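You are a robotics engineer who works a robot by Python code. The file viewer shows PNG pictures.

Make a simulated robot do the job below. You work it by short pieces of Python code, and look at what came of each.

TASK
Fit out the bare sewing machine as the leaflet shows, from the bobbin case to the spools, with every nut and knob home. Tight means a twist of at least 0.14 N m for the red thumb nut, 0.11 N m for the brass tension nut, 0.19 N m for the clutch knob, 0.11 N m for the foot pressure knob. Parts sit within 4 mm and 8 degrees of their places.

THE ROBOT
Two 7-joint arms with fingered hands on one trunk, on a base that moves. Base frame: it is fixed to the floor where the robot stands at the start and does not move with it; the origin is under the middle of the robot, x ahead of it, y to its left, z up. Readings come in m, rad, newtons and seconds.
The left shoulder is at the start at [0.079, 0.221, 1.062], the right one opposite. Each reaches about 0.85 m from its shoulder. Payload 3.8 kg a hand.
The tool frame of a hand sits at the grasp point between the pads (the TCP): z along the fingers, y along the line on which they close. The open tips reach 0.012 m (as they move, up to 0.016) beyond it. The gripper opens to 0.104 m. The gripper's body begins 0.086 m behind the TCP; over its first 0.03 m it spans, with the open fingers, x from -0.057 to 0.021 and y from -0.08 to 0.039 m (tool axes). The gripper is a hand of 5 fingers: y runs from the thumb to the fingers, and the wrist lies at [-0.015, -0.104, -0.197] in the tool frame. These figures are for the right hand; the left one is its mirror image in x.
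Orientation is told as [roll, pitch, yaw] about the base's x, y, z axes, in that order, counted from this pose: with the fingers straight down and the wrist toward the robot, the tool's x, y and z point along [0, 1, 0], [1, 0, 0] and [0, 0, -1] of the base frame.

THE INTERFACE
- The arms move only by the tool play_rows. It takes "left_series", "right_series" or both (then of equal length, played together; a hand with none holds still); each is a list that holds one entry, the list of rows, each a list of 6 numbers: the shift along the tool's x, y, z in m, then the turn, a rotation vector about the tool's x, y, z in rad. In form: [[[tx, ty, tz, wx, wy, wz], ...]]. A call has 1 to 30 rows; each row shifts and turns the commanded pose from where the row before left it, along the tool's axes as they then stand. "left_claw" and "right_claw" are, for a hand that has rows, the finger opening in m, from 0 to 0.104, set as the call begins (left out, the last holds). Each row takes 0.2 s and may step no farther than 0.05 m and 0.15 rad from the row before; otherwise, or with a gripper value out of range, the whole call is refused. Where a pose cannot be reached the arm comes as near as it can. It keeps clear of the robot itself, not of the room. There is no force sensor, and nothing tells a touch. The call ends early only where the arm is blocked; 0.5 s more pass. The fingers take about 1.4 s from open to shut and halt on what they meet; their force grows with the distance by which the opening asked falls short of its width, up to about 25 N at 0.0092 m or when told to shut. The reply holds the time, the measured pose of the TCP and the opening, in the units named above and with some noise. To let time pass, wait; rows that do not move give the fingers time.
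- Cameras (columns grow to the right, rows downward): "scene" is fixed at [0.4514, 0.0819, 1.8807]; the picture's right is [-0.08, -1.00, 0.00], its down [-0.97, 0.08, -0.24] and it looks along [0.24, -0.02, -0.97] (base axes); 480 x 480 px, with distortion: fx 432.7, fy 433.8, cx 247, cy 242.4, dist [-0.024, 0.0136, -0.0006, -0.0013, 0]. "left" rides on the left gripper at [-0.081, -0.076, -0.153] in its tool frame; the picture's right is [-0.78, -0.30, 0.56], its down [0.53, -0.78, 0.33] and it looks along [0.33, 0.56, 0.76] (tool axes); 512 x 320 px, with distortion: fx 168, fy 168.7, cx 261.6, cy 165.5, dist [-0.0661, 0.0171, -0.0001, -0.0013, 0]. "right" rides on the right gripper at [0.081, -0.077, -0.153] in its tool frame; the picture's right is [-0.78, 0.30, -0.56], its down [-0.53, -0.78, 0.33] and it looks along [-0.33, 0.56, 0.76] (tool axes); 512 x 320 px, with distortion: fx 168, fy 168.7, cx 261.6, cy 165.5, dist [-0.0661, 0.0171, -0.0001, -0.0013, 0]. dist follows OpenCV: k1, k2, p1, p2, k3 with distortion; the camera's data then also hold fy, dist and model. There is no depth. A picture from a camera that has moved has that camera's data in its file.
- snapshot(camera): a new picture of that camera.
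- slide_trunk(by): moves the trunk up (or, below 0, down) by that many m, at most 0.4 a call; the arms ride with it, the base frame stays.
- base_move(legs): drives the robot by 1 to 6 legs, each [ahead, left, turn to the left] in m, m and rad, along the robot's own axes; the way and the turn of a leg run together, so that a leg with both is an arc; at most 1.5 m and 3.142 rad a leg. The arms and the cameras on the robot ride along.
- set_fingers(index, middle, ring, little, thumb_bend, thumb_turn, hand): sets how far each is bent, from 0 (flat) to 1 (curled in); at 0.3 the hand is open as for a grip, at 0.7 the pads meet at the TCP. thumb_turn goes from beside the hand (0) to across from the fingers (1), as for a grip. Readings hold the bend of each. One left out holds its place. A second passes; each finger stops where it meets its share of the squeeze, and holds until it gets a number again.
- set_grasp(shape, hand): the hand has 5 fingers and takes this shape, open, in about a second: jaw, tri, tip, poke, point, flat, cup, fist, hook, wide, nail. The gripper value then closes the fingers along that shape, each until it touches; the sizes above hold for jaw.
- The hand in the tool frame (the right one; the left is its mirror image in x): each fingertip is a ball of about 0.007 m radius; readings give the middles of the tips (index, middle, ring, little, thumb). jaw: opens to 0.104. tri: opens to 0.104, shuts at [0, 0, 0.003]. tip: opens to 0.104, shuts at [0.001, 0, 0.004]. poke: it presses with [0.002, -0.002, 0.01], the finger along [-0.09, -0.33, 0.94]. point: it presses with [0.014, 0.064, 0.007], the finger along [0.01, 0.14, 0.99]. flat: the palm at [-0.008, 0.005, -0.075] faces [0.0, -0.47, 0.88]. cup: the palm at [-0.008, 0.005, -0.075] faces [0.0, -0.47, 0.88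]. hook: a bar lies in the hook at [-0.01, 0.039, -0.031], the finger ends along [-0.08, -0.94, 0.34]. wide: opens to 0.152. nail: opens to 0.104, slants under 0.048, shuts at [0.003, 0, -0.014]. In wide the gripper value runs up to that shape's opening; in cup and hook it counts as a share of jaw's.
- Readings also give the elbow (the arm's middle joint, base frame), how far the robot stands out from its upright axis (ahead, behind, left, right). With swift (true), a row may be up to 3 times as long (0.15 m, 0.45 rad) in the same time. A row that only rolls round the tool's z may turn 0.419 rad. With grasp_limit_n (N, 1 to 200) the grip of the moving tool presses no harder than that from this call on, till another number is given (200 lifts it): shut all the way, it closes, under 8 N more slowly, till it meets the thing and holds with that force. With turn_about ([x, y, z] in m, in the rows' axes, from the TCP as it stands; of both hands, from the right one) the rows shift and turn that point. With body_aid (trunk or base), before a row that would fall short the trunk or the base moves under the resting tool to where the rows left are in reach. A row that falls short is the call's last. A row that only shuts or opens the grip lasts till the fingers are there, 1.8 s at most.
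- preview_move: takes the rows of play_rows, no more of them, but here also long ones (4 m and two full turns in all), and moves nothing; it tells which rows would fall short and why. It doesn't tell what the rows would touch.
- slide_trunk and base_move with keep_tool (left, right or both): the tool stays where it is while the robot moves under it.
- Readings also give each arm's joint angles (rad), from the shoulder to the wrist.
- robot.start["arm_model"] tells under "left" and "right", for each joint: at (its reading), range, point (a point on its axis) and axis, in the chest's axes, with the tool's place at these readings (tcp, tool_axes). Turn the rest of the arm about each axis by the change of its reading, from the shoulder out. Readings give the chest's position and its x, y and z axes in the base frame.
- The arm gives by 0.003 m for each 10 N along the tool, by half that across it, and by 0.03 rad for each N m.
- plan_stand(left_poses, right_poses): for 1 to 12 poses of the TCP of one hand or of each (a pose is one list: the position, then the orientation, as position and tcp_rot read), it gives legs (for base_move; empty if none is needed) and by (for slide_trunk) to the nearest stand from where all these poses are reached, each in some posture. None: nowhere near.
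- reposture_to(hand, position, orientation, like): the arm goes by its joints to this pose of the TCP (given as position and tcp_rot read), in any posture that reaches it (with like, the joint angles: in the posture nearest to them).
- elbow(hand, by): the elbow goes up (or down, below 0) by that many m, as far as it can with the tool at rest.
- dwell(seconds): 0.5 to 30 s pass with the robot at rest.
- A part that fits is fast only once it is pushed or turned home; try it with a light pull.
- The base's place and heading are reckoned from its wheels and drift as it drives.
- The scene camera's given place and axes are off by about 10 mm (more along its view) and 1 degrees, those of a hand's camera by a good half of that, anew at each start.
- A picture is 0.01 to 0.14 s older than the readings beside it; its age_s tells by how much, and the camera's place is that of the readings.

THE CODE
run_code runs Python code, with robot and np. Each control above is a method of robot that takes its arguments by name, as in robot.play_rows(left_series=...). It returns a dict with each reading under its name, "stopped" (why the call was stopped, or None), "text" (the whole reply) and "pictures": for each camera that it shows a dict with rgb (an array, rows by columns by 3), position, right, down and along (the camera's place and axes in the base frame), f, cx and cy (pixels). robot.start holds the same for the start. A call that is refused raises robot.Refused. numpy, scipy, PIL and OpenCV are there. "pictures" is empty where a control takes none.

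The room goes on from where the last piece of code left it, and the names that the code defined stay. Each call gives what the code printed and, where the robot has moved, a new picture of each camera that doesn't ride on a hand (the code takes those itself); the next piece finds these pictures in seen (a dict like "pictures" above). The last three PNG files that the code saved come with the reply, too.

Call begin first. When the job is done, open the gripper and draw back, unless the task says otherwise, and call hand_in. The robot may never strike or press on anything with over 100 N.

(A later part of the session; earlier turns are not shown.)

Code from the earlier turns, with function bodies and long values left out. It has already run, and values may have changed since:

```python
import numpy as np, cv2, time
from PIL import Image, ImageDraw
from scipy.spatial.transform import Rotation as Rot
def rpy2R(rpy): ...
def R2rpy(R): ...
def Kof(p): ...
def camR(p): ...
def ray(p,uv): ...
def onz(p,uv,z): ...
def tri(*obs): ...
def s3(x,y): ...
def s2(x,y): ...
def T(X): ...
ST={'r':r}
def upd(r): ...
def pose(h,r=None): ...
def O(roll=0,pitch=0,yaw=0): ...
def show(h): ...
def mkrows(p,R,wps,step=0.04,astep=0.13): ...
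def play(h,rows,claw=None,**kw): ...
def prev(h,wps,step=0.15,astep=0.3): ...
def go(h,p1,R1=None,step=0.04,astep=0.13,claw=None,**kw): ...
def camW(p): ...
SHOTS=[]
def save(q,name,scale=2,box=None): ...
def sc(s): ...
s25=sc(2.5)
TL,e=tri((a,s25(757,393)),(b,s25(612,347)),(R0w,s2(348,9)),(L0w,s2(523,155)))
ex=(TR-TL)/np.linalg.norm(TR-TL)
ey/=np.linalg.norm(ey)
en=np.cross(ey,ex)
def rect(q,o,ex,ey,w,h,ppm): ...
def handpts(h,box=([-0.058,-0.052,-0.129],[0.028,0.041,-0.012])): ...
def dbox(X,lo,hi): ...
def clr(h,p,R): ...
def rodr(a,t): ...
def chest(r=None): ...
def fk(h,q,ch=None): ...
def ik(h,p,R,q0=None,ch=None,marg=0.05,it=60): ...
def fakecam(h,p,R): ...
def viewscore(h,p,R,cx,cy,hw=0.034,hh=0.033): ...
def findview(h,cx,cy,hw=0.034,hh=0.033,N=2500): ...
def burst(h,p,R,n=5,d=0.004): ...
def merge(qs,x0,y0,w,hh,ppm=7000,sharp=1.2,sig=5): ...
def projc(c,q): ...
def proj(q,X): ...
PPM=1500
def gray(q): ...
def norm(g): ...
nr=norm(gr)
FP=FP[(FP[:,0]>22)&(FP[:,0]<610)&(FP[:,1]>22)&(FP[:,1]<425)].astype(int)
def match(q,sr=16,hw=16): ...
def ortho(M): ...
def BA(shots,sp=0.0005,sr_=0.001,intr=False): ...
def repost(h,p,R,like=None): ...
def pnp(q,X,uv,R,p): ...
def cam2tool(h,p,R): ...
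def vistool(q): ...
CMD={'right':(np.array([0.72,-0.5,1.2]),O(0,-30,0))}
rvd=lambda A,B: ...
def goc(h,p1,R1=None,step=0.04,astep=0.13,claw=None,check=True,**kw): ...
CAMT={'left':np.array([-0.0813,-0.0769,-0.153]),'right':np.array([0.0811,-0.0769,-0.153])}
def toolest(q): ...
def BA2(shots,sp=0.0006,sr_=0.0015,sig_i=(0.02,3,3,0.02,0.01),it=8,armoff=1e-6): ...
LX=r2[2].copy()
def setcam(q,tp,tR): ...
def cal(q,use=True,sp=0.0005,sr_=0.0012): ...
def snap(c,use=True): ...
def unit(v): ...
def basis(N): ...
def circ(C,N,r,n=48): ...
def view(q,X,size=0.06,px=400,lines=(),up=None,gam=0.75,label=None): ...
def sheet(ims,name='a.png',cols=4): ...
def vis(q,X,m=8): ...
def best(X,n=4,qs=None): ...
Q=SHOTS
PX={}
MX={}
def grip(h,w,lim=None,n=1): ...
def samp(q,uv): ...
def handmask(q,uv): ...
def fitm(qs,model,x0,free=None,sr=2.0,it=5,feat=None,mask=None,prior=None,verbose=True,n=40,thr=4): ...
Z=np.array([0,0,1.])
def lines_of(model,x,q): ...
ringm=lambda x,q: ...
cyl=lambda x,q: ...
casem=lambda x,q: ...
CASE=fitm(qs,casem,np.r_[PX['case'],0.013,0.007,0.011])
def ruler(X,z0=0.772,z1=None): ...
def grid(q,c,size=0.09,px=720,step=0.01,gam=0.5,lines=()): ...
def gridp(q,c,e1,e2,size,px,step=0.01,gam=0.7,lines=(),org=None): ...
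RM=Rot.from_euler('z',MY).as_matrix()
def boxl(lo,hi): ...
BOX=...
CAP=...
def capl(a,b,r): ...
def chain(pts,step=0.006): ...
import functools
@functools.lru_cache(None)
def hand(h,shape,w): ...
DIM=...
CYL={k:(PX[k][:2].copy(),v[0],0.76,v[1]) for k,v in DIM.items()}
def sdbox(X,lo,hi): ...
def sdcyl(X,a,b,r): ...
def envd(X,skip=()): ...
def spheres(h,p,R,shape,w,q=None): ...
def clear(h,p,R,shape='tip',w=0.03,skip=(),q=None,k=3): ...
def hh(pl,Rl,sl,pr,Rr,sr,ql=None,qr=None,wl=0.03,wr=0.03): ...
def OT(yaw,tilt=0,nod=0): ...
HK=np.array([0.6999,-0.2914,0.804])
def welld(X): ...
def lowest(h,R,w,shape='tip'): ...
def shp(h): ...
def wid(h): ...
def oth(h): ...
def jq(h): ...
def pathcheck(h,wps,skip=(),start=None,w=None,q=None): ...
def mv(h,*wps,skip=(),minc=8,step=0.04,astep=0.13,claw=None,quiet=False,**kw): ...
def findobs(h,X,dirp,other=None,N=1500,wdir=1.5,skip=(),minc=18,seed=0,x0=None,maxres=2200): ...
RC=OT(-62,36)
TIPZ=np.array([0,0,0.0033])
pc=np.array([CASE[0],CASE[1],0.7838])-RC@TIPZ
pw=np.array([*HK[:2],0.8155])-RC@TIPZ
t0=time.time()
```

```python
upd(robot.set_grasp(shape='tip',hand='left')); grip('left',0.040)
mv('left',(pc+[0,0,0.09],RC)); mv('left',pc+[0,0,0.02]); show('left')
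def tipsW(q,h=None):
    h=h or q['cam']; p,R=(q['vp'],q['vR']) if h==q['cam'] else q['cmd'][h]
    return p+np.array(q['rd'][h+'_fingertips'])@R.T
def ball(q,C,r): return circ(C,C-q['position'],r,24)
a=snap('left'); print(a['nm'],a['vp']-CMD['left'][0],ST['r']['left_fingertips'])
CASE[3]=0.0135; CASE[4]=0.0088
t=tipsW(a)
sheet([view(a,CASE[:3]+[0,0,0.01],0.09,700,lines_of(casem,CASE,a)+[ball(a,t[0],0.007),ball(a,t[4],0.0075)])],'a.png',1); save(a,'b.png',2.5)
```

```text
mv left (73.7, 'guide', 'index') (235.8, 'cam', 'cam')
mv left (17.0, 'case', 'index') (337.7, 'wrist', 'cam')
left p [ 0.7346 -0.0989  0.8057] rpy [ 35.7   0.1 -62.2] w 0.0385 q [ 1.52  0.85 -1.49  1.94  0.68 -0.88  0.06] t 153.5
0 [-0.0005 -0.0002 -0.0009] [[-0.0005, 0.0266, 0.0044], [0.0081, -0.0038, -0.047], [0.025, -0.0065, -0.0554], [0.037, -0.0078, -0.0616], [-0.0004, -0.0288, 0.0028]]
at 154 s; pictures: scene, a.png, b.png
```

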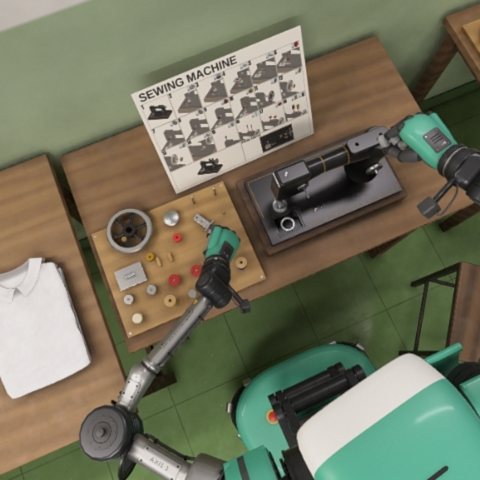

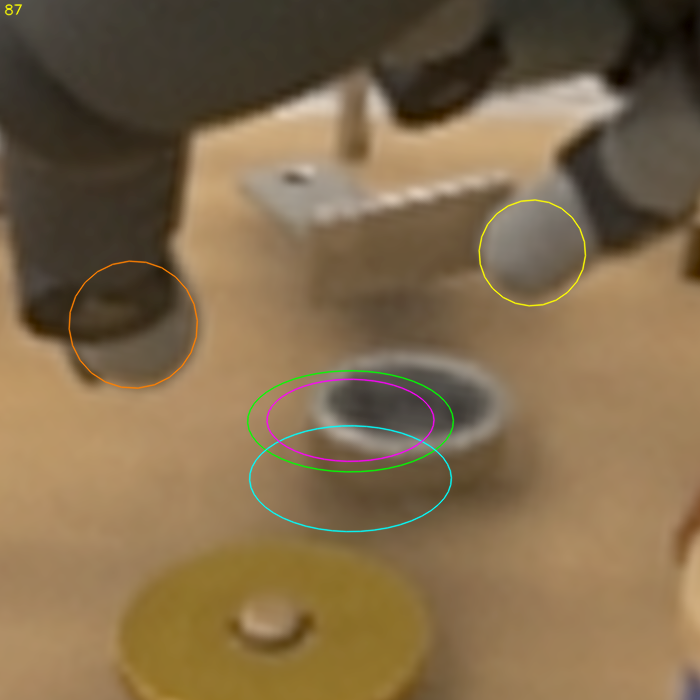

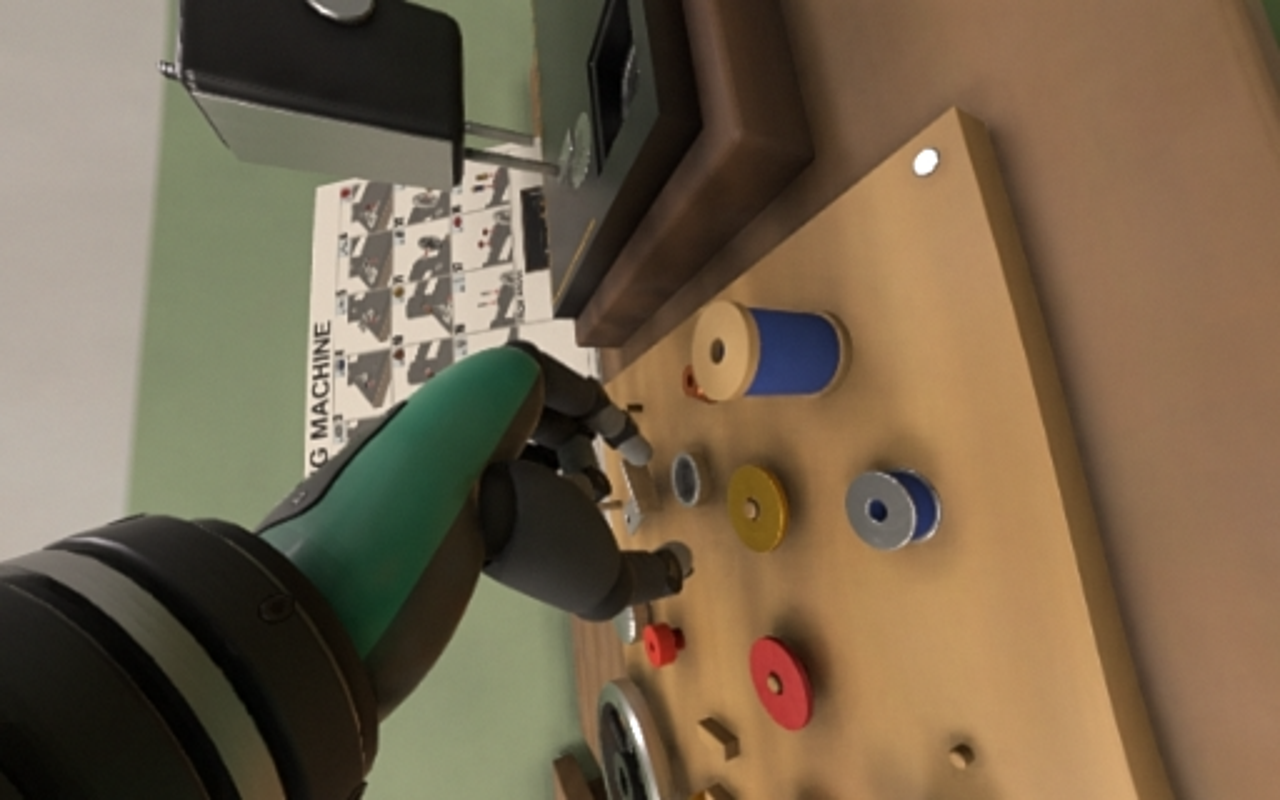

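```python
def over(q,pts,s=2.5,name='a.png'):
    im=np.array(Image.fromarray(q['rgb']).resize((int(q['rgb'].shape[1]*s),int(q['rgb'].shape[0]*s)),Image.BICUBIC))
    for X in pts:
        if (X-q['position'])@q['along']>0.02:
            u=(proj(q,X)+.5)*s-.5
            if np.abs(u).max()<3000: cv2.drawMarker(im,(int(round(u[0])),int(round(u[1]))),(0,255,0),cv2.MARKER_CROSS,9,1)
    Image.fromarray(im).save(name)
over(a,list(PX.values())+list(MX.values()))
print({k:v for k,v in ST['r'].items() if k in('robot x, y, heading','chest position','chest axes')}, a['age_s'])
m=match(a,sr=24); print(len(m))
ii=np.array(list(m.keys())); uv=np.array(list(m.values())); print(np.median(uv-proj(a,LX[ii]),0))
b=snap('right'); print(b['nm'],b.get('dx')); over(b,list(PX.values())+list(MX.values()),name='b.png')
```

```text
{'robot x, y, heading': [0.1881, -0.1416, 0.341], 'chest position': [0.2289, -0.1278, 1.0714], 'chest axes': [[0.9146, 0.3227, -0.2435], [-0.3327, 0.943, 0.0], [0.2296, 0.081, 0.9699]]} 0.046
73
[0.0132 0.0575]
120 [-0.0002 -0.0005  0.0002  0.0001 -0.001  -0.0002]
at 154 s; pictures: a.png, b.png
```

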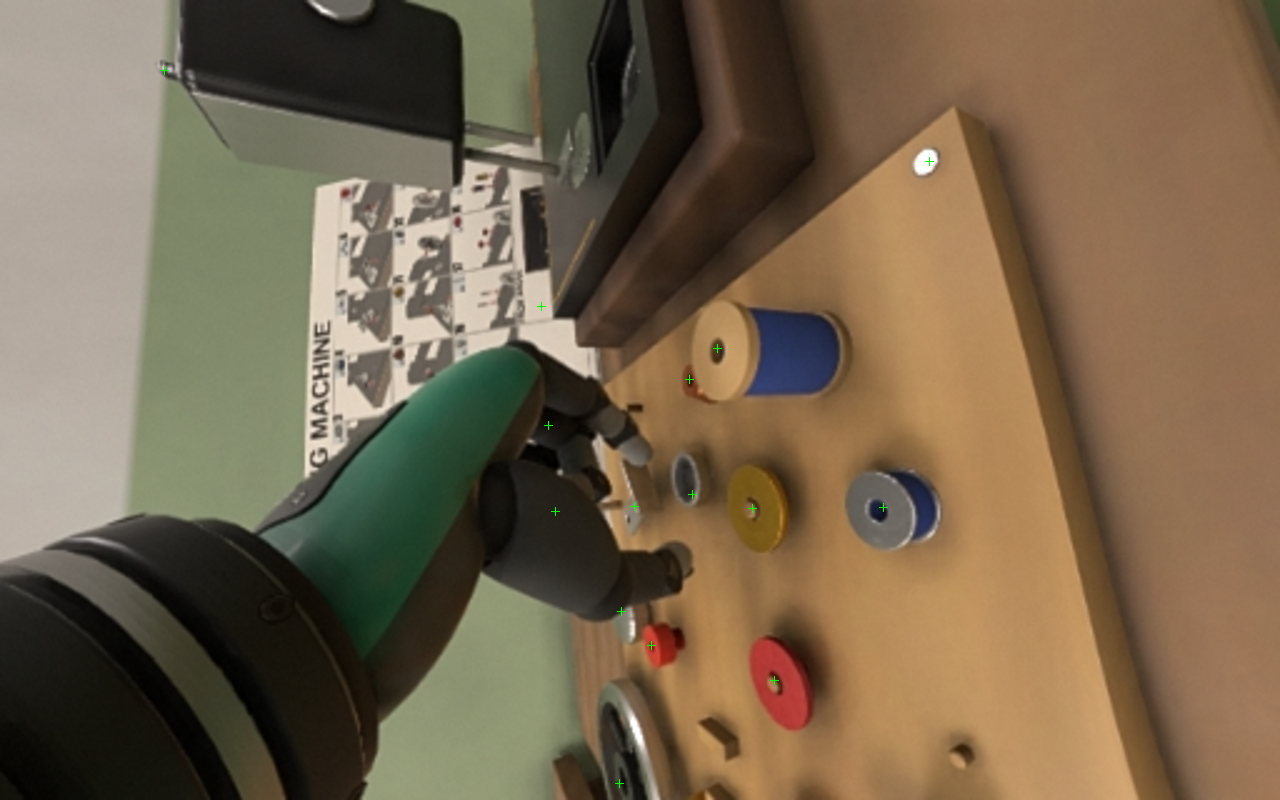

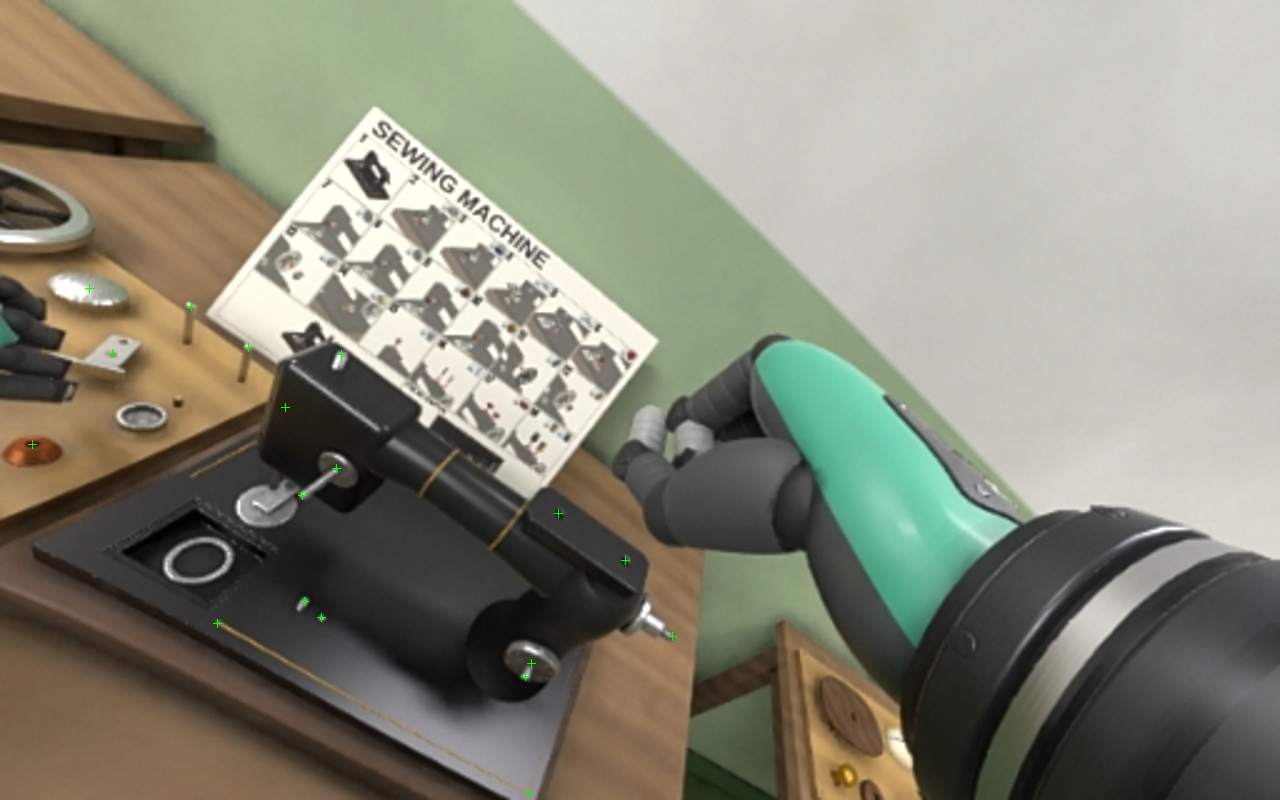

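```python
print(ST['r']['text'][:200])
upd(robot.dwell(seconds=1)); c=snap('right'); d=snap('left'); s=snap('scene')
for q in(b,c): print(onz(q,s25(141,416),0.783))
X=onz(b,s25(141,416),0.783)
sheet([view(q,[0.76,-0.12,0.783],0.15,500,[X,CASE[:3]]) for q in(Q[83],Q[86],a,b,c,d)],'a.png',3)
```

```text
time_s: 153.5
left_position: [0.7255, 0.152, 0.8057]
left_tcp_rot: [0.623, 0.002, -0.745]
left_grip_width: 0.0385
left_shape: tip
left_bend: [0.54, 0.93, 0.95, 0.96, 0.55, 1.0]
left_fingertips: [[-0.0
[ 0.7729 -0.1572  0.783 ]
[ 0.7729 -0.1572  0.783 ]
at 155 s; pictures: scene, a.png
```

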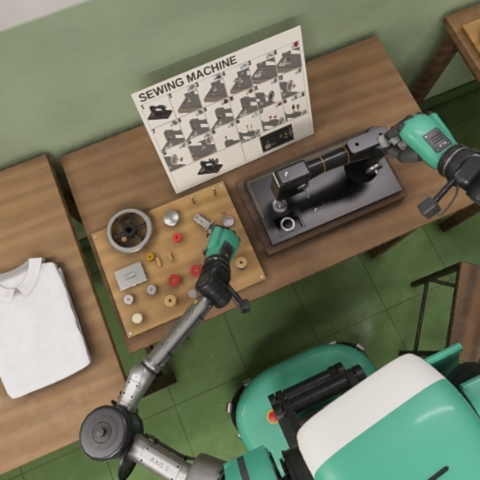

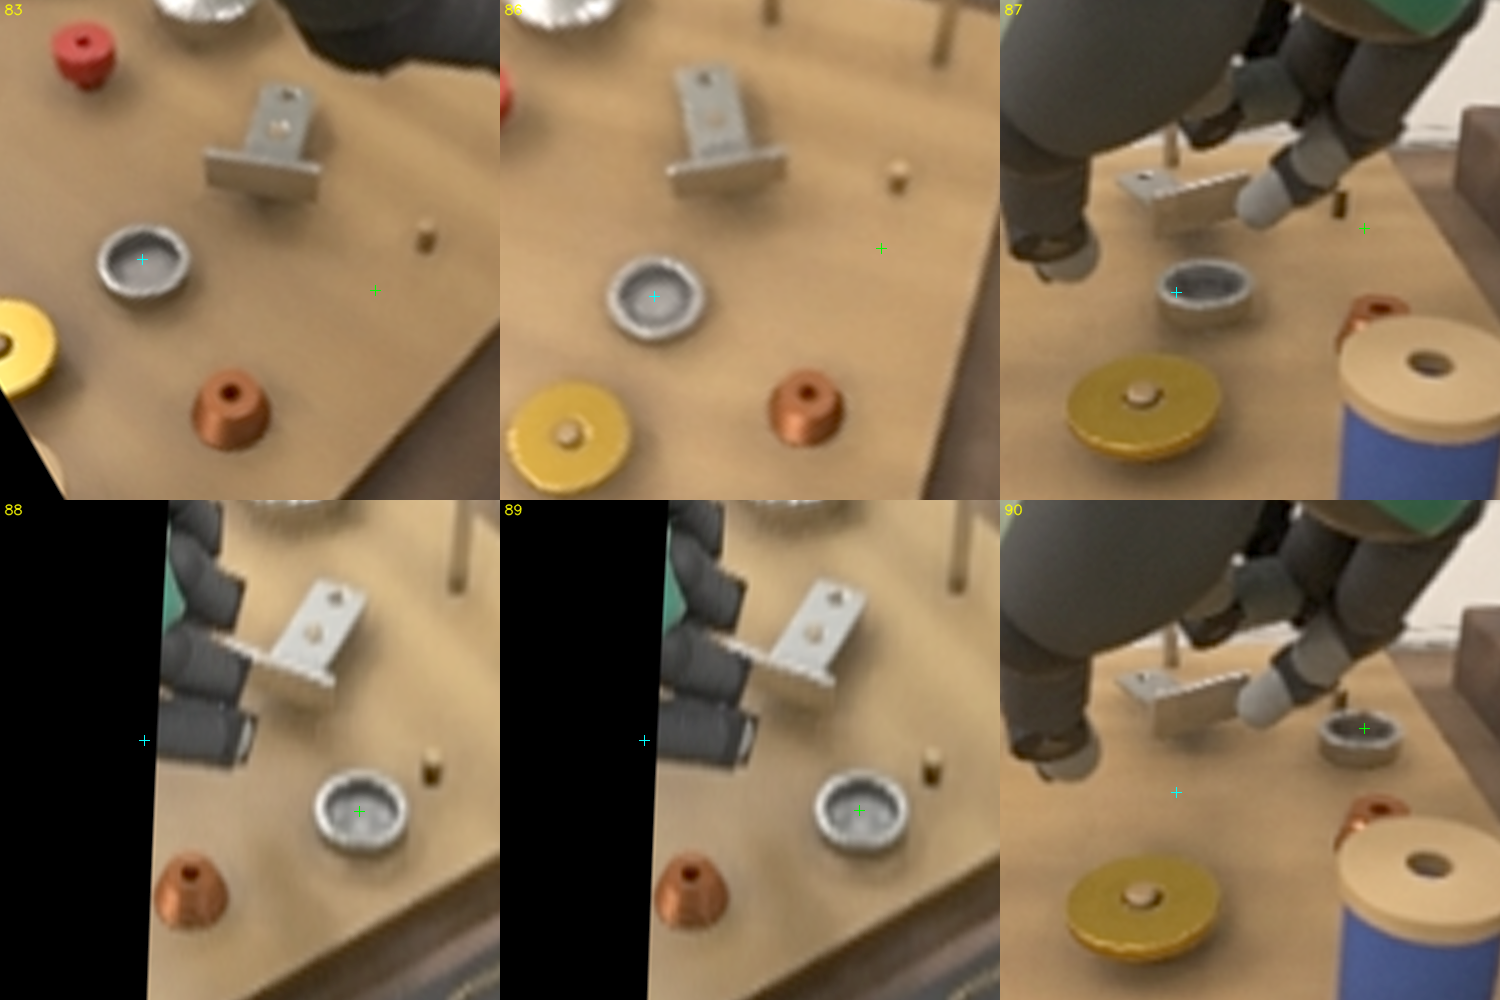

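```python
mv('left',pc+[0,0,0.06]); CYL['case']=(X[:2].copy(),0.0135,0.76,0.783)
CYL['peg1']=(np.array([0.80,-0.157]),0.003,0.76,0.781)
mv('left',(np.array([0.76,-0.10,0.87]),OT(-30,10))); e=snap('left')
casem=lambda x,q:[(circ(x[:3],Z,x[5]),'all',-1)]
CASE2=fitm([c,d,e],casem,np.r_[X[:2],CASE[2:]],[0,1])
for q in(c,d,e): print(q['nm'],fitm([q],casem,CASE2,[0,1],verbose=False)[:2])
cup=lambda x,q:[(circ(x[:3],Z,x[5]),'all',-1),(circ(x[:3],Z,0.0135),'all',0),(circ(x[:3]-Z*0.0088,Z,0.0135),'all',0)]
sheet([view(q,CASE2[:3],0.06,400,lines_of(cup,CASE2,q)) for q in(c,d,e)],'a.png',3)
del CYL['guide']; CAP['guide']=([0.775,-0.095,0.788],[0.828,-0.092,0.788],0.009); BOX['fence']=([0.768,-0.115,0.782],[0.778,-0.075,0.798])
pc=np.array([CASE2[0],CASE2[1],0.7838])-RC@TIPZ; print(clear('left',pc,RC,w=0.04,skip=('case',),k=5))
```

```text
mv left (26.0, 'guide', 'index') (345.0, 'wrist', 'cam')
mv left (47.1, 'guide', 'index') (290.2, 'cam', 'cam')
fit [ 0.7739 -0.1568  0.7829  0.0135  0.0088  0.011 ] n 144 med px 0.17
117 [ 0.774  -0.1568]
0 [ 0.7748 -0.1564]
9 [ 0.7739 -0.1569]
[(2.2, 'board', 'index'), (6.8, 'plinth', 'index'), (11.2, 'fence', 'thumb'), (13.6, 'bed', 'index'), (16.2, 'table', 'index')]
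at 157 s; pictures: scene, a.png
```

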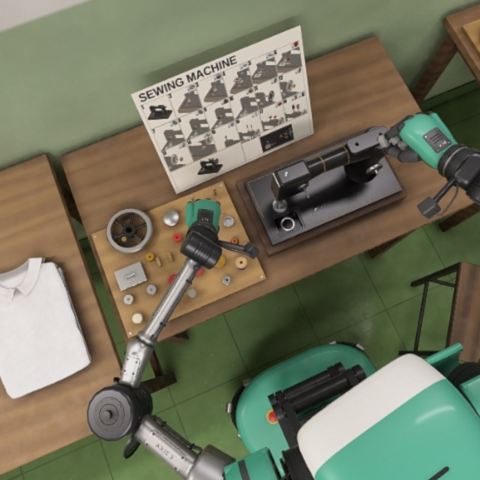

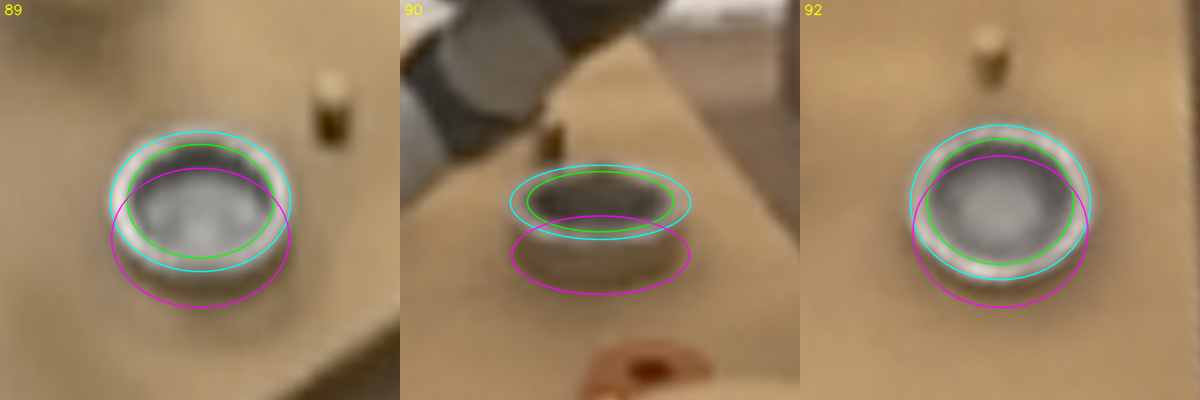

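```python
A_=np.linalg.lstsq(np.c_[FP/PPM,np.ones(len(FP))],LX,rcond=None)[0]; print(A_,np.abs(np.c_[FP/PPM,np.ones(len(FP))]@A_-LX).max())
LEAF=[A_[2].copy(),A_[0].copy(),A_[1].copy()]
def match(q,sr=8,hw=16):
    o,e1,e2=LEAF; g=rect(q,o,e1,e2,0.43,0.30,PPM); m=(g.sum(2)>0); n=norm(g.mean(2).astype(np.float32)); out={}; P=sr+hw+2
    n=cv2.copyMakeBorder(n,P,P,P,P,cv2.BORDER_CONSTANT,value=0); m=np.pad(m,P)
    for i,(x,y) in enumerate(FP):
        if not m[y+P,x+P]: continue
        t=nr[y-hw:y+hw+1,x-hw:x+hw+1]; w=n[y+P-hw-sr:y+P+hw+sr+1,x+P-hw-sr:x+P+hw+sr+1]
        c=cv2.matchTemplate(w,t,cv2.TM_CCOEFF_NORMED); _,mx,_,(u,v)=cv2.minMaxLoc(c)
        if mx<0.86 or min(u,v)==0 or max(u,v)==2*sr: continue
        if not m[y+P+v-sr-hw-2:y+P+v-sr+hw+3,x+P+u-sr-hw-2:x+P+u-sr+hw+3].all(): continue
        du=0.5*(c[v,u-1]-c[v,u+1])/(c[v,u-1]-2*c[v,u]+c[v,u+1]); dv=0.5*(c[v-1,u]-c[v+1,u])/(c[v-1,u]-2*c[v,u]+c[v+1,u])
        out[i]=proj(q,o+e1*(x+u+du-sr)/PPM+e2*(y+v+dv-sr)/PPM)
    return out
for q in SHOTS[71:]:
    if q['cam']!='scene': q.pop('m',None); cal(q); print(q['id'],q['nm'],end=' | ')
mv('left',(pc+[0,0,0.06],RC)); ims=[]
for dz in(0.035,0.018):
    mv('left',pc+[0,0,dz],step=0.012); a=snap('left'); x=fitm([a],casem,CASE2,[0,1]); print(a['nm'],a['vp']-CMD['left'][0]); t=tipsW(a)
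    ims.append(view(a,CASE2[:3]+[0,0,0.01],0.09,600,lines_of(cup,CASE2,a)+[ball(a,t[0],0.007),ball(a,t[4],0.0075)]))
    if np.linalg.norm(x-CASE2)>0.002: break
sheet(ims,'a.png',2)
```

```text
[[ 0.0213 -0.9933 -0.0032]
 [-0.4949 -0.0079 -0.8576]
 [ 1.0582 -0.0557  1.0261]] 0.0005158818309055069
71 84 | 72 105 | 73 84 | 74 104 | 75 84 | 76 109 | 77 84 | 78 106 | 79 60 | 80 91 | 81 114 | 82 107 | 83 85 | 84 73 | 85 68 | 86 116 | 87 76 | 88 124 | 89 124 | 90 75 | 92 97 | mv left (42.3, 'fence', 'thumb') (291.7, 'cam', 'cam')
mv left (21.0, 'fence', 'thumb') (309.4, 'wrist', 'cam')
fit [ 0.7738 -0.1567  0.7829  0.0135  0.0088  0.011 ] n 49 med px 0.17
48 [ 0.0001 -0.0003  0.0004]
mv left (12.3, 'fence', 'thumb') (321.4, 'wrist', 'cam')
fit [ 0.7741 -0.1566  0.7829  0.0135  0.0088  0.011 ] n 49 med px 0.21
51 [-0.0001 -0.      0.0009]
at 161 s; pictures: scene, a.png
```

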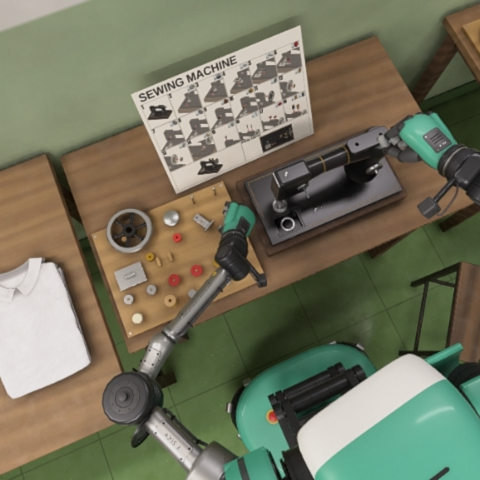

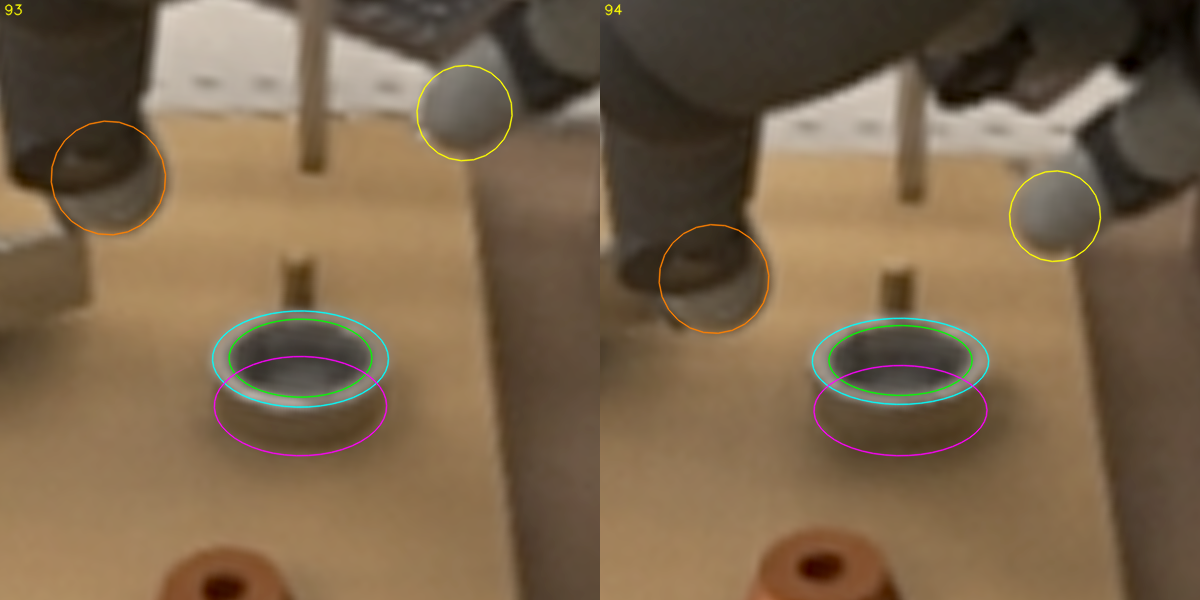

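```python
def tips(h): return np.array(ST['r'][h+'_fingertips'])
mv('left',pc+[0,0,-0.0006],step=0.006,skip=('case','board'),minc=3); a=snap('left'); print(a['vp']-pc)
r=grip('left',0.0,5); print(r['left_grip_width'],tips('left')[[0,4]],r['time_s']); b=snap('left')
mv('left',pc+[0,0,0.025],step=0.008,skip=('case','board'),minc=3); c=snap('left'); print(ST['r']['left_grip_width'],tips('left')[[0,4]])
ims=[]
for q in(a,b,c):
    t=tipsW(q); x=CASE2.copy()
    if q is c: x[:3]+=c['vp']-b['vp']
    ims.append(view(q,x[:3],0.07,500,lines_of(cup,x,q)+[ball(q,t[0],0.007),ball(q,t[4],0.0075)]))
sheet(ims,'a.png',3)
```

```text
mv left (6.7, 'plinth', 'index') (329.4, 'wrist', 'thumb')
[ 0.0004  0.0001 -0.0003]
0.0197 [[ 0.0007  0.0151  0.0045]
 [ 0.0005 -0.0211  0.003 ]] 163.5
mv left (17.7, 'peg1', 'index') (322.3, 'wrist', 'cam')
0.0201 [[ 0.0007  0.0151  0.0045]
 [ 0.0005 -0.0211  0.003 ]]
at 165 s; pictures: scene, a.png
```

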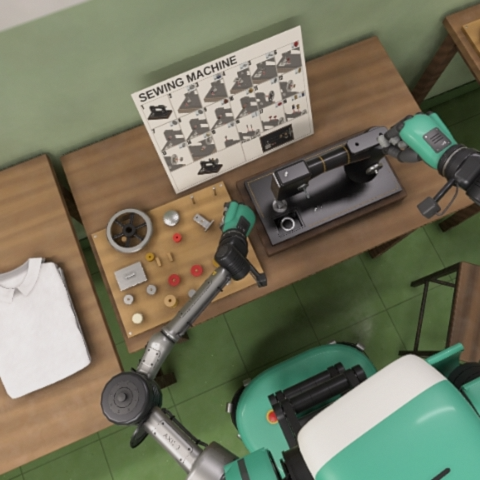

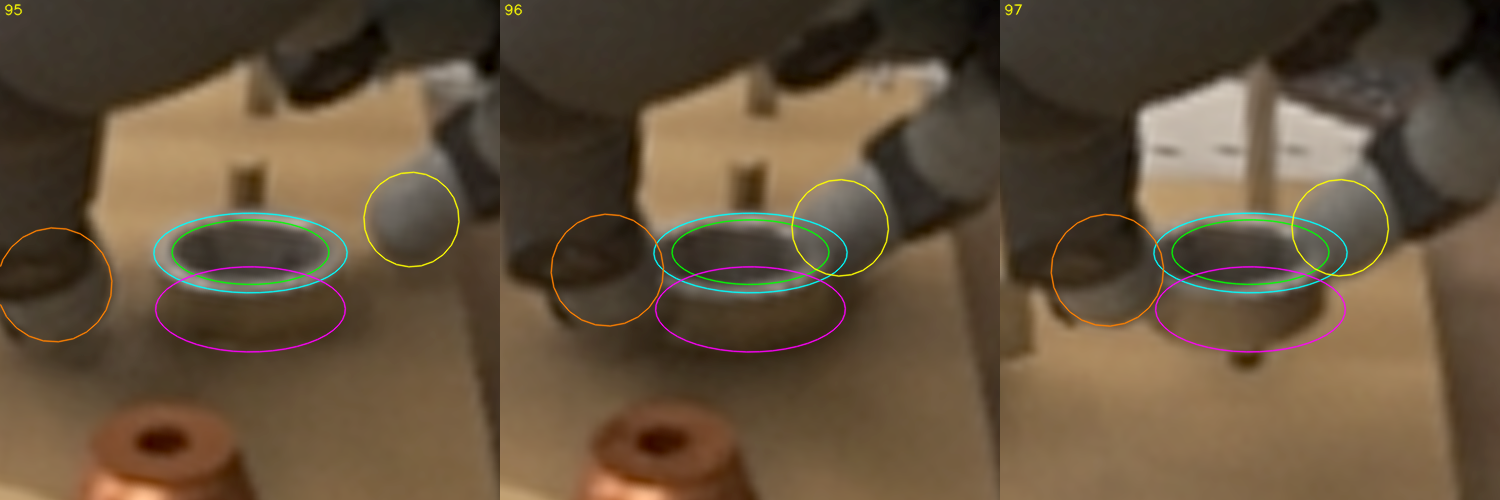

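```python
del CYL['case']
mv('left',pc+[0,0,0.09],step=0.02); pi_=np.array([0.64,-0.20,0.92]); mv('left',pi_,step=0.02)
Xc=pi_+RC@[0,-0.0025,0.0033]-Z*0.001
o1=findobs('right',Xc,[0.2,-0.7,0.7]); o2=findobs('right',Xc,[-0.7,-0.7,0.1])
for o in(o1,o2):
    if o: print(pathcheck('right',[o]))
```

```text
mv left (28.0, 'fence', 'thumb') (287.7, 'wrist', 'cam')
mv left (50.3, 'head', 'index') (221.2, 'wrist', 'cam')
obs [ 0.8191 -0.2043  0.9826] [ 29. -35.  48.] D 0.221 dir [ 0.33 -0.59  0.74] uv [ 32. 289.]
obs [ 0.6996 -0.336   0.834 ] [ 11. -33.   5.] D 0.143 dir [-0.7  -0.71  0.1 ] uv [106.  32.]
((21.0, 'head', 'wrist'), (108.5, 'cam', 'palm'), 0.0)
((9.0, 'tstud', 'thumb'), (57.8, 'cam', 'palm'), 0.0)
at 168 s; pictures: scene
```

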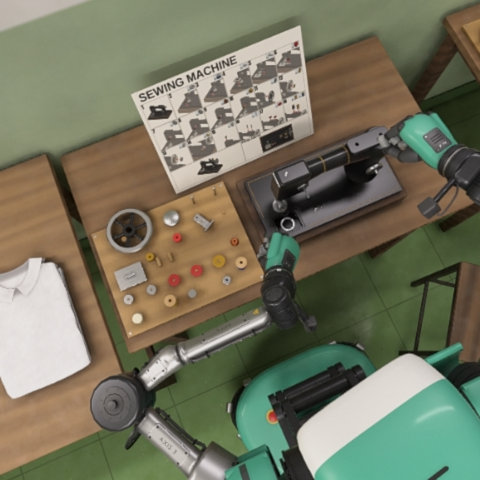

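```python
pi_=np.array([0.63,-0.17,1.0]); mv('left',pi_,step=0.02)
Xc=pi_+RC@[0,-0.0025,0.0033]-Z*0.001
o1=findobs('right',Xc,[0.1,-0.7,0.7],minc=45); o2=findobs('right',Xc,[-0.6,-0.8,0.15],minc=45)
mv('right',o1,minc=25); a=snap('right'); b=snap('left'); mv('right',o2,minc=25); c=snap('right')
print([q['nm'] for q in(a,b,c)],b['vp']-pi_)
def axis(x,N0=Z):
    e1,e2=basis(N0); return unit(N0+x[0]*e1+x[1]*e2)
def cupm(x,q):
    N=axis(x[3:5]); return [(circ(x[:3],N,0.011),'all',-1),(circ(x[:3],N,x[5]),'hull',0),(circ(x[:3]-N*x[6],N,x[5]),'hull',0)]
x0=np.r_[Xc,0,0,0.0133,0.0085]
sheet([view(q,Xc,0.06,500,lines_of(cupm,x0,q)) for q in(a,b,c)],'a.png',3)
```

```text
mv left (91.6, 'head', 'little') (218.2, 'palm', 'cam')
obs [ 0.7918 -0.1597  1.0349] [ 29. -44.  46.] D 0.168 dir [ 0.24 -0.72  0.65] uv [ 31. 269.]
obs [ 0.7137 -0.3401  1.0031] [-14. -51.  26.] D 0.170 dir [-0.59 -0.79  0.17] uv [41. 36.]
mv right (46.2, 'hstud', 'wrist') (69.2, 'cam', 'palm')
mv right (40.1, 'head', 'thumb') (52.7, 'cam', 'palm')
[27, 28, 73] [ 0.0001 -0.0001  0.0007]
at 175 s; pictures: scene, a.png
```

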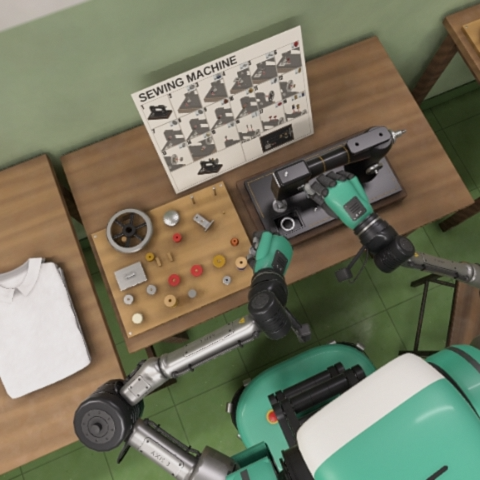

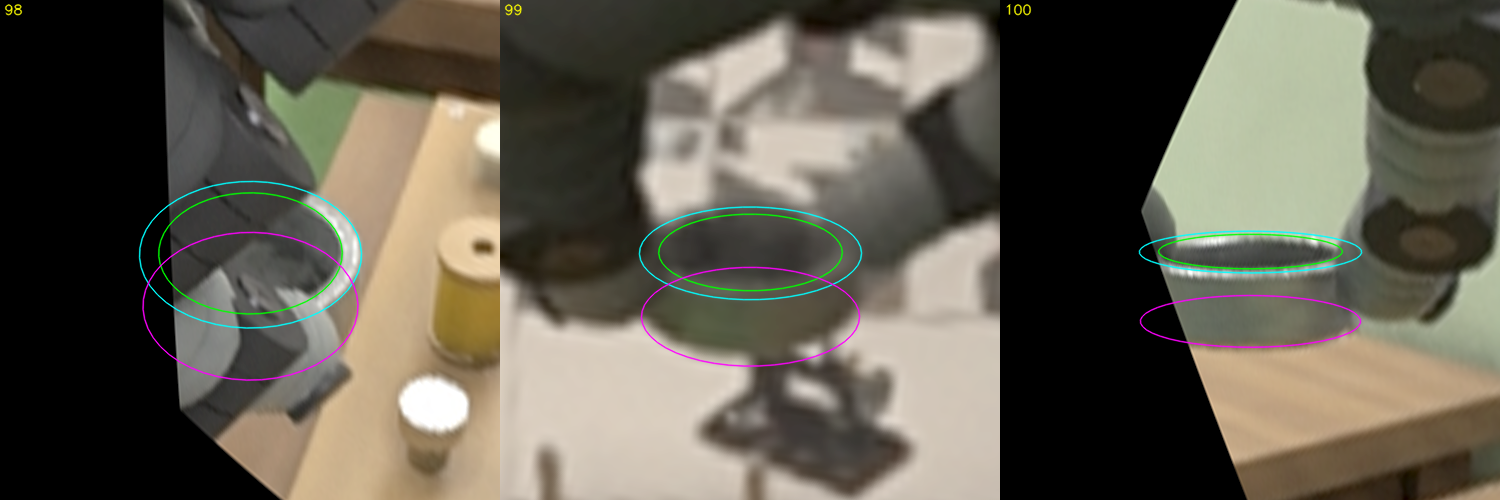

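```python
def findobs(h,X,dirp,other=None,N=1200,wdir=1.5,skip=(),minc=30,seed=0,rad=0.03,maxres=2000,los0=0.012,losr=0.004):
    rg=np.random.default_rng(seed); X=np.array(X,float); dirp=unit(dirp); o=oth(h)
    others=other or [(*CMD[o],shp(o),wid(o),jq(o))]; OS=[spheres(o,*t) for t in others]; Y=np.vstack([t[0] for t in OS]); b=np.concatenate([t[1] for t in OS]); q0=jq(h); ch=chest()
    dummy=dict(cam=h)
    def f(x,thr):
        R=O(*x[3:]); p=x[:3]-R@CAMT[h]; c=setcam(dummy,p,R)
        if not vis(c,X,20): return -9
        v=x[:3]-X; D=np.linalg.norm(v); cosa=-(v@c['along'])/D; res=min(maxres,168/D/cosa**1.2)
        s=np.log(res)-wdir*np.arccos(np.clip(v@dirp/D,-1,1))**2*2-0.1*(np.linalg.norm(rvd(R,CMD[h][1]))**2)
        if s<=thr: return -9
        if not all(vis(c,P,2) for P in circ(X,v,rad,8)[:8]): return -9
        L=X+v*np.r_[np.linspace(los0,0.06,8)/D,np.linspace(0.07/D,1,10)][:,None]
        if (np.linalg.norm(L[:,None]-Y[None],axis=2)-b).min()<losr: return -9
        if min(d.min() for d in envd(L,skip).values())<0.002: return -9
        S,a,_=spheres(h,p,R,'fist',0.03)
        if min((d-a).min() for d in envd(S).values())<minc/1e3: return -9
        q,e=ik(h,p,R,q0,ch,marg=0.15,it=25)
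        if e>1e-3 or q[3]<0.5: return -9
        S,a,_=spheres(h,p,R,'fist',0.03,q)
        if min((d-a).min() for d in envd(S).values())<minc/1e3: return -9
        if (np.linalg.norm(S[:,None]-Y[None],axis=2)-a[:,None]-b).min()<0.03: return -9
        return s
    bs,bx=-8,None
    for k in range(N*3):
        if bx is None or k<N:
            x=np.r_[X+unit(dirp+rg.normal(0,0.3,3))*rg.uniform(0.1,0.28),rg.uniform(-45,45),rg.uniform(-85,15),rg.uniform(-80,80)]
        else: x=bx+rg.normal(0,1,6)*np.array([.008,.008,.008,5,5,5])*rg.choice([0.3,1,2])
        s=f(x,bs)
        if s>bs: bs,bx=s,x
    if bx is None: print('no obs'); return None
    R=O(*bx[3:]); p=bx[:3]-R@CAMT[h]; c=setcam(dummy,p,R); v=bx[:3]-X
    print('obs',p,bx[3:].round(0),'D %.3f'%np.linalg.norm(v),'dir',unit(v).round(2),'uv',proj(c,X).round(0)); return p,R
o2=findobs('right',Xc,[-0.7,-0.6,0.45],minc=40,wdir=3); mv('right',o2,minc=25); c=snap('right')
o3=findobs('right',Xc,[-0.75,-0.6,-0.15],minc=40,wdir=3); mv('right',o3,minc=25); d=snap('right')
b=snap('left'); print([q['nm'] for q in(b,c,d)])
sheet([view(q,Xc,0.06,500,lines_of(cupm,x0,q),gam=0.6) for q in(b,c,d)],'a.png',3)
```

```text
obs [ 0.5091 -0.1417  0.898 ] [55. -0. 57.] D 0.139 dir [-0.7  -0.59  0.4 ] uv [403.  71.]
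Traceback (most recent call last):
  File "code46", line 34, in <module>
    o2=findobs('right',Xc,[-0.7,-0.6,0.45],minc=40,wdir=3); mv('right',o2,minc=25); c=snap('right')
                                                            ~~^^^^^^^^^^^^^^^^^^^^
  File "code37", line 23, in mv
    if c[0]<minc or ch[0]<10: raise RuntimeError('clearance %s %s'%(c,ch))
                              ^^^^^^^^^^^^^^^^^^^^^^^^^^^^^^^^^^^^^^^^^^^^
RuntimeError: clearance (51.0, 'head', 'thumb') (4.2, 'palm', 'index')
at 175 s; pictures: none, as the robot has not moved
```

```python
def vis(q,X,m=8):
    c=(np.array(X)-q['position'])@camR(q)
    if c[2]<0.02 or abs(c[0]/c[2])>2 or abs(c[1]/c[2])>1.4: return False
    u,v=projc(c,q); uu=u if q['cam']=='left' else 523-u
    return m<u<512-m and m<v<320-m and uu>(280 if v>140 else 240)
o2=findobs('right',Xc,[-0.7,-0.6,0.45],minc=40,wdir=3); mv('right',o2,minc=25); c=snap('right')
o3=findobs('right',Xc,[-0.75,-0.6,-0.15],minc=40,wdir=3); mv('right',o3,minc=25); d=snap('right')
b=snap('left'); print([q['nm'] for q in(b,c,d)])
sheet([view(q,Xc,0.06,500,lines_of(cupm,x0,q),gam=0.6) for q in(b,c,d)],'a.png',3)
```

```text
obs [ 0.7291 -0.2323  1.0612] [-20. -60.  47.] D 0.131 dir [-0.69 -0.59  0.42] uv [100. 197.]
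mv right (49.3, 'head', 'thumb') (30.7, 'cam', 'palm')
obs [ 0.7319 -0.252   1.0032] [-22. -66.  39.] D 0.111 dir [-0.77 -0.61 -0.15] uv [158. 105.]
mv right (40.6, 'head', 'fing') (30.8, 'palm', 'index')
[17, 93, 83]
at 177 s; pictures: scene, a.png
```

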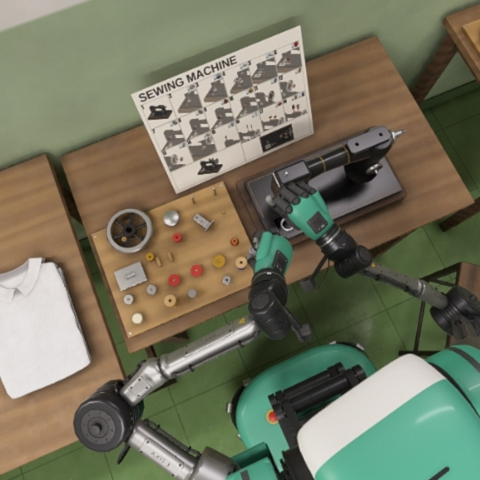

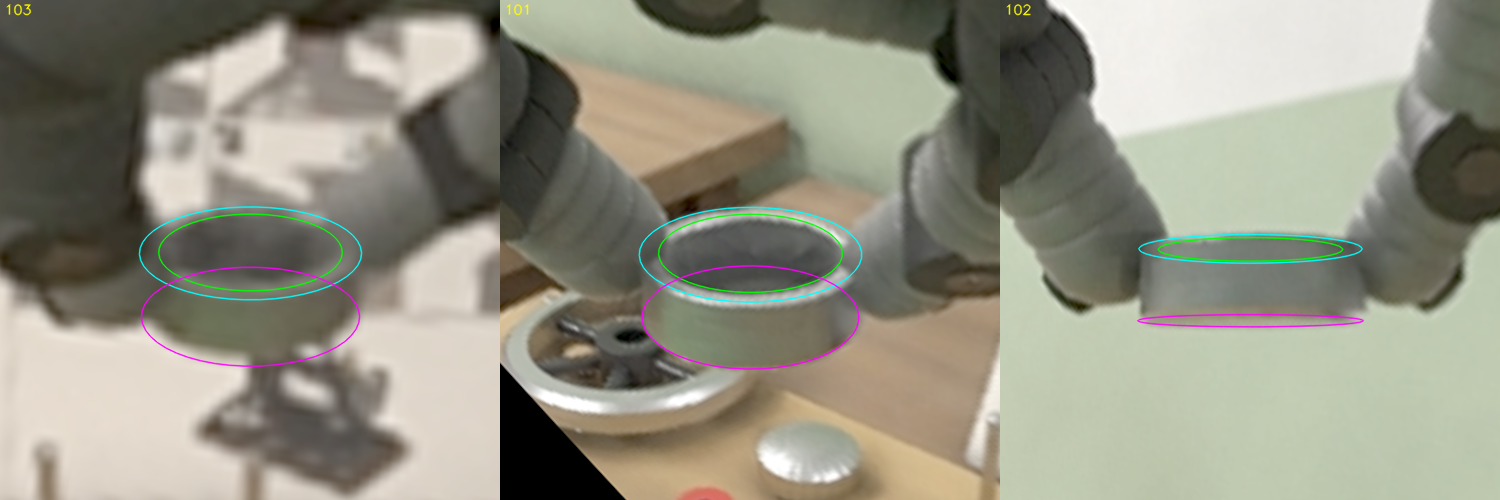

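```python
def fingmask(h,rad=0.0095,idx=(0,4)):
    def m(q,P,j):
        t=tipsW(q,h)[list(idx)]; d=P-q['position']; D=np.linalg.norm(d,axis=1); d=d/D[:,None]; ok=np.ones(len(P),bool)
        for C in t:
            v=C-q['position']; ok&=np.linalg.norm(v-(d@v)[:,None]*d,axis=1)>rad
        return ok
    return m
x=fitm([c,d,b],cupm,x0,mask=fingmask('left',0.009),sr=2)
print(x[:3]-pi_,np.degrees(x[3:5]))
for q in(c,d,b): print(q['id'],q['dx'])
sheet([view(q,Xc,0.05,500,lines_of(cupm,x,q),gam=0.6) for q in(b,c,d)],'a.png',3)
lp=np.mean([Q[99]['vp'],b['vp']],0); print(Q[99]['vp']-pi_,b['vp']-pi_,rvd(b['vR'],RC))
print('in tool',b['vR'].T@(x[:3]-lp))
```

```text
fit [ 0.63   -0.1674  0.9962  0.0065  0.0187  0.0129  0.0084] n 154 med px 0.34
[ 0.      0.0026 -0.0038] [0.3741 1.0694]
101 [ 0.0004 -0.0007  0.     -0.0011  0.0001 -0.0009]
102 [ 0.     -0.0002  0.0005 -0.0004 -0.0002 -0.0002]
103 [ 0.      0.0003  0.0005  0.0002 -0.0009  0.0005]
[ 0.0001 -0.0001  0.0007] [0.0006 0.0005 0.0005] [-0.0033  0.0014  0.0014]
in tool [-0.0019 -0.0023  0.004 ]
at 177 s; pictures: a.png
```

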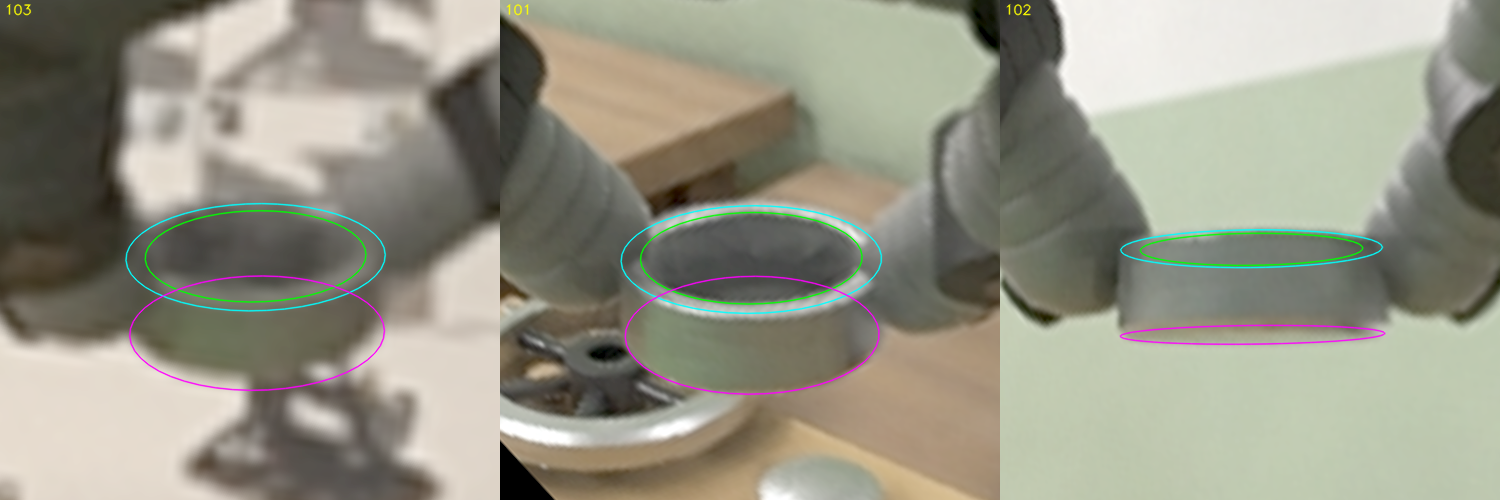

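```python
mv('right',(np.array([0.70,-0.34,1.03]),O(-15,-60,30)))
pi_=np.array([0.66,-0.17,1.13]); mv('left',pi_,step=0.02)
Xc=pi_+RC@[-0.0012,-0.0025,0.004]
o3=findobs('right',Xc-Z*0.008,[-0.3,-0.3,-0.9],minc=40,wdir=3); mv('right',o3,minc=25); e=snap('right'); b=snap('left'); print(e['nm'],b['nm'],b['vp']-pi_)
x0=np.r_[Xc,0,0,0.0135,0.0085]
sheet([view(q,Xc,0.05,600,lines_of(cupm,x0,q),gam=0.6) for q in(b,e)],'a.png',2)
```

```text
mv right (42.7, 'head', 'thumb') (41.1, 'palm', 'index')
mv left (122.7, 'head', 'index') (98.7, 'index', 'thumb')
obs [ 0.7875 -0.2032  1.1284] [ 16. -99.  12.] D 0.103 dir [-0.31 -0.33 -0.89] uv [229.  72.]
mv right (44.3, 'head', 'wrist') (30.2, 'palm', 'index')
0 48 [ 0.0015  0.0001 -0.0003]
at 182 s; pictures: scene, a.png
```

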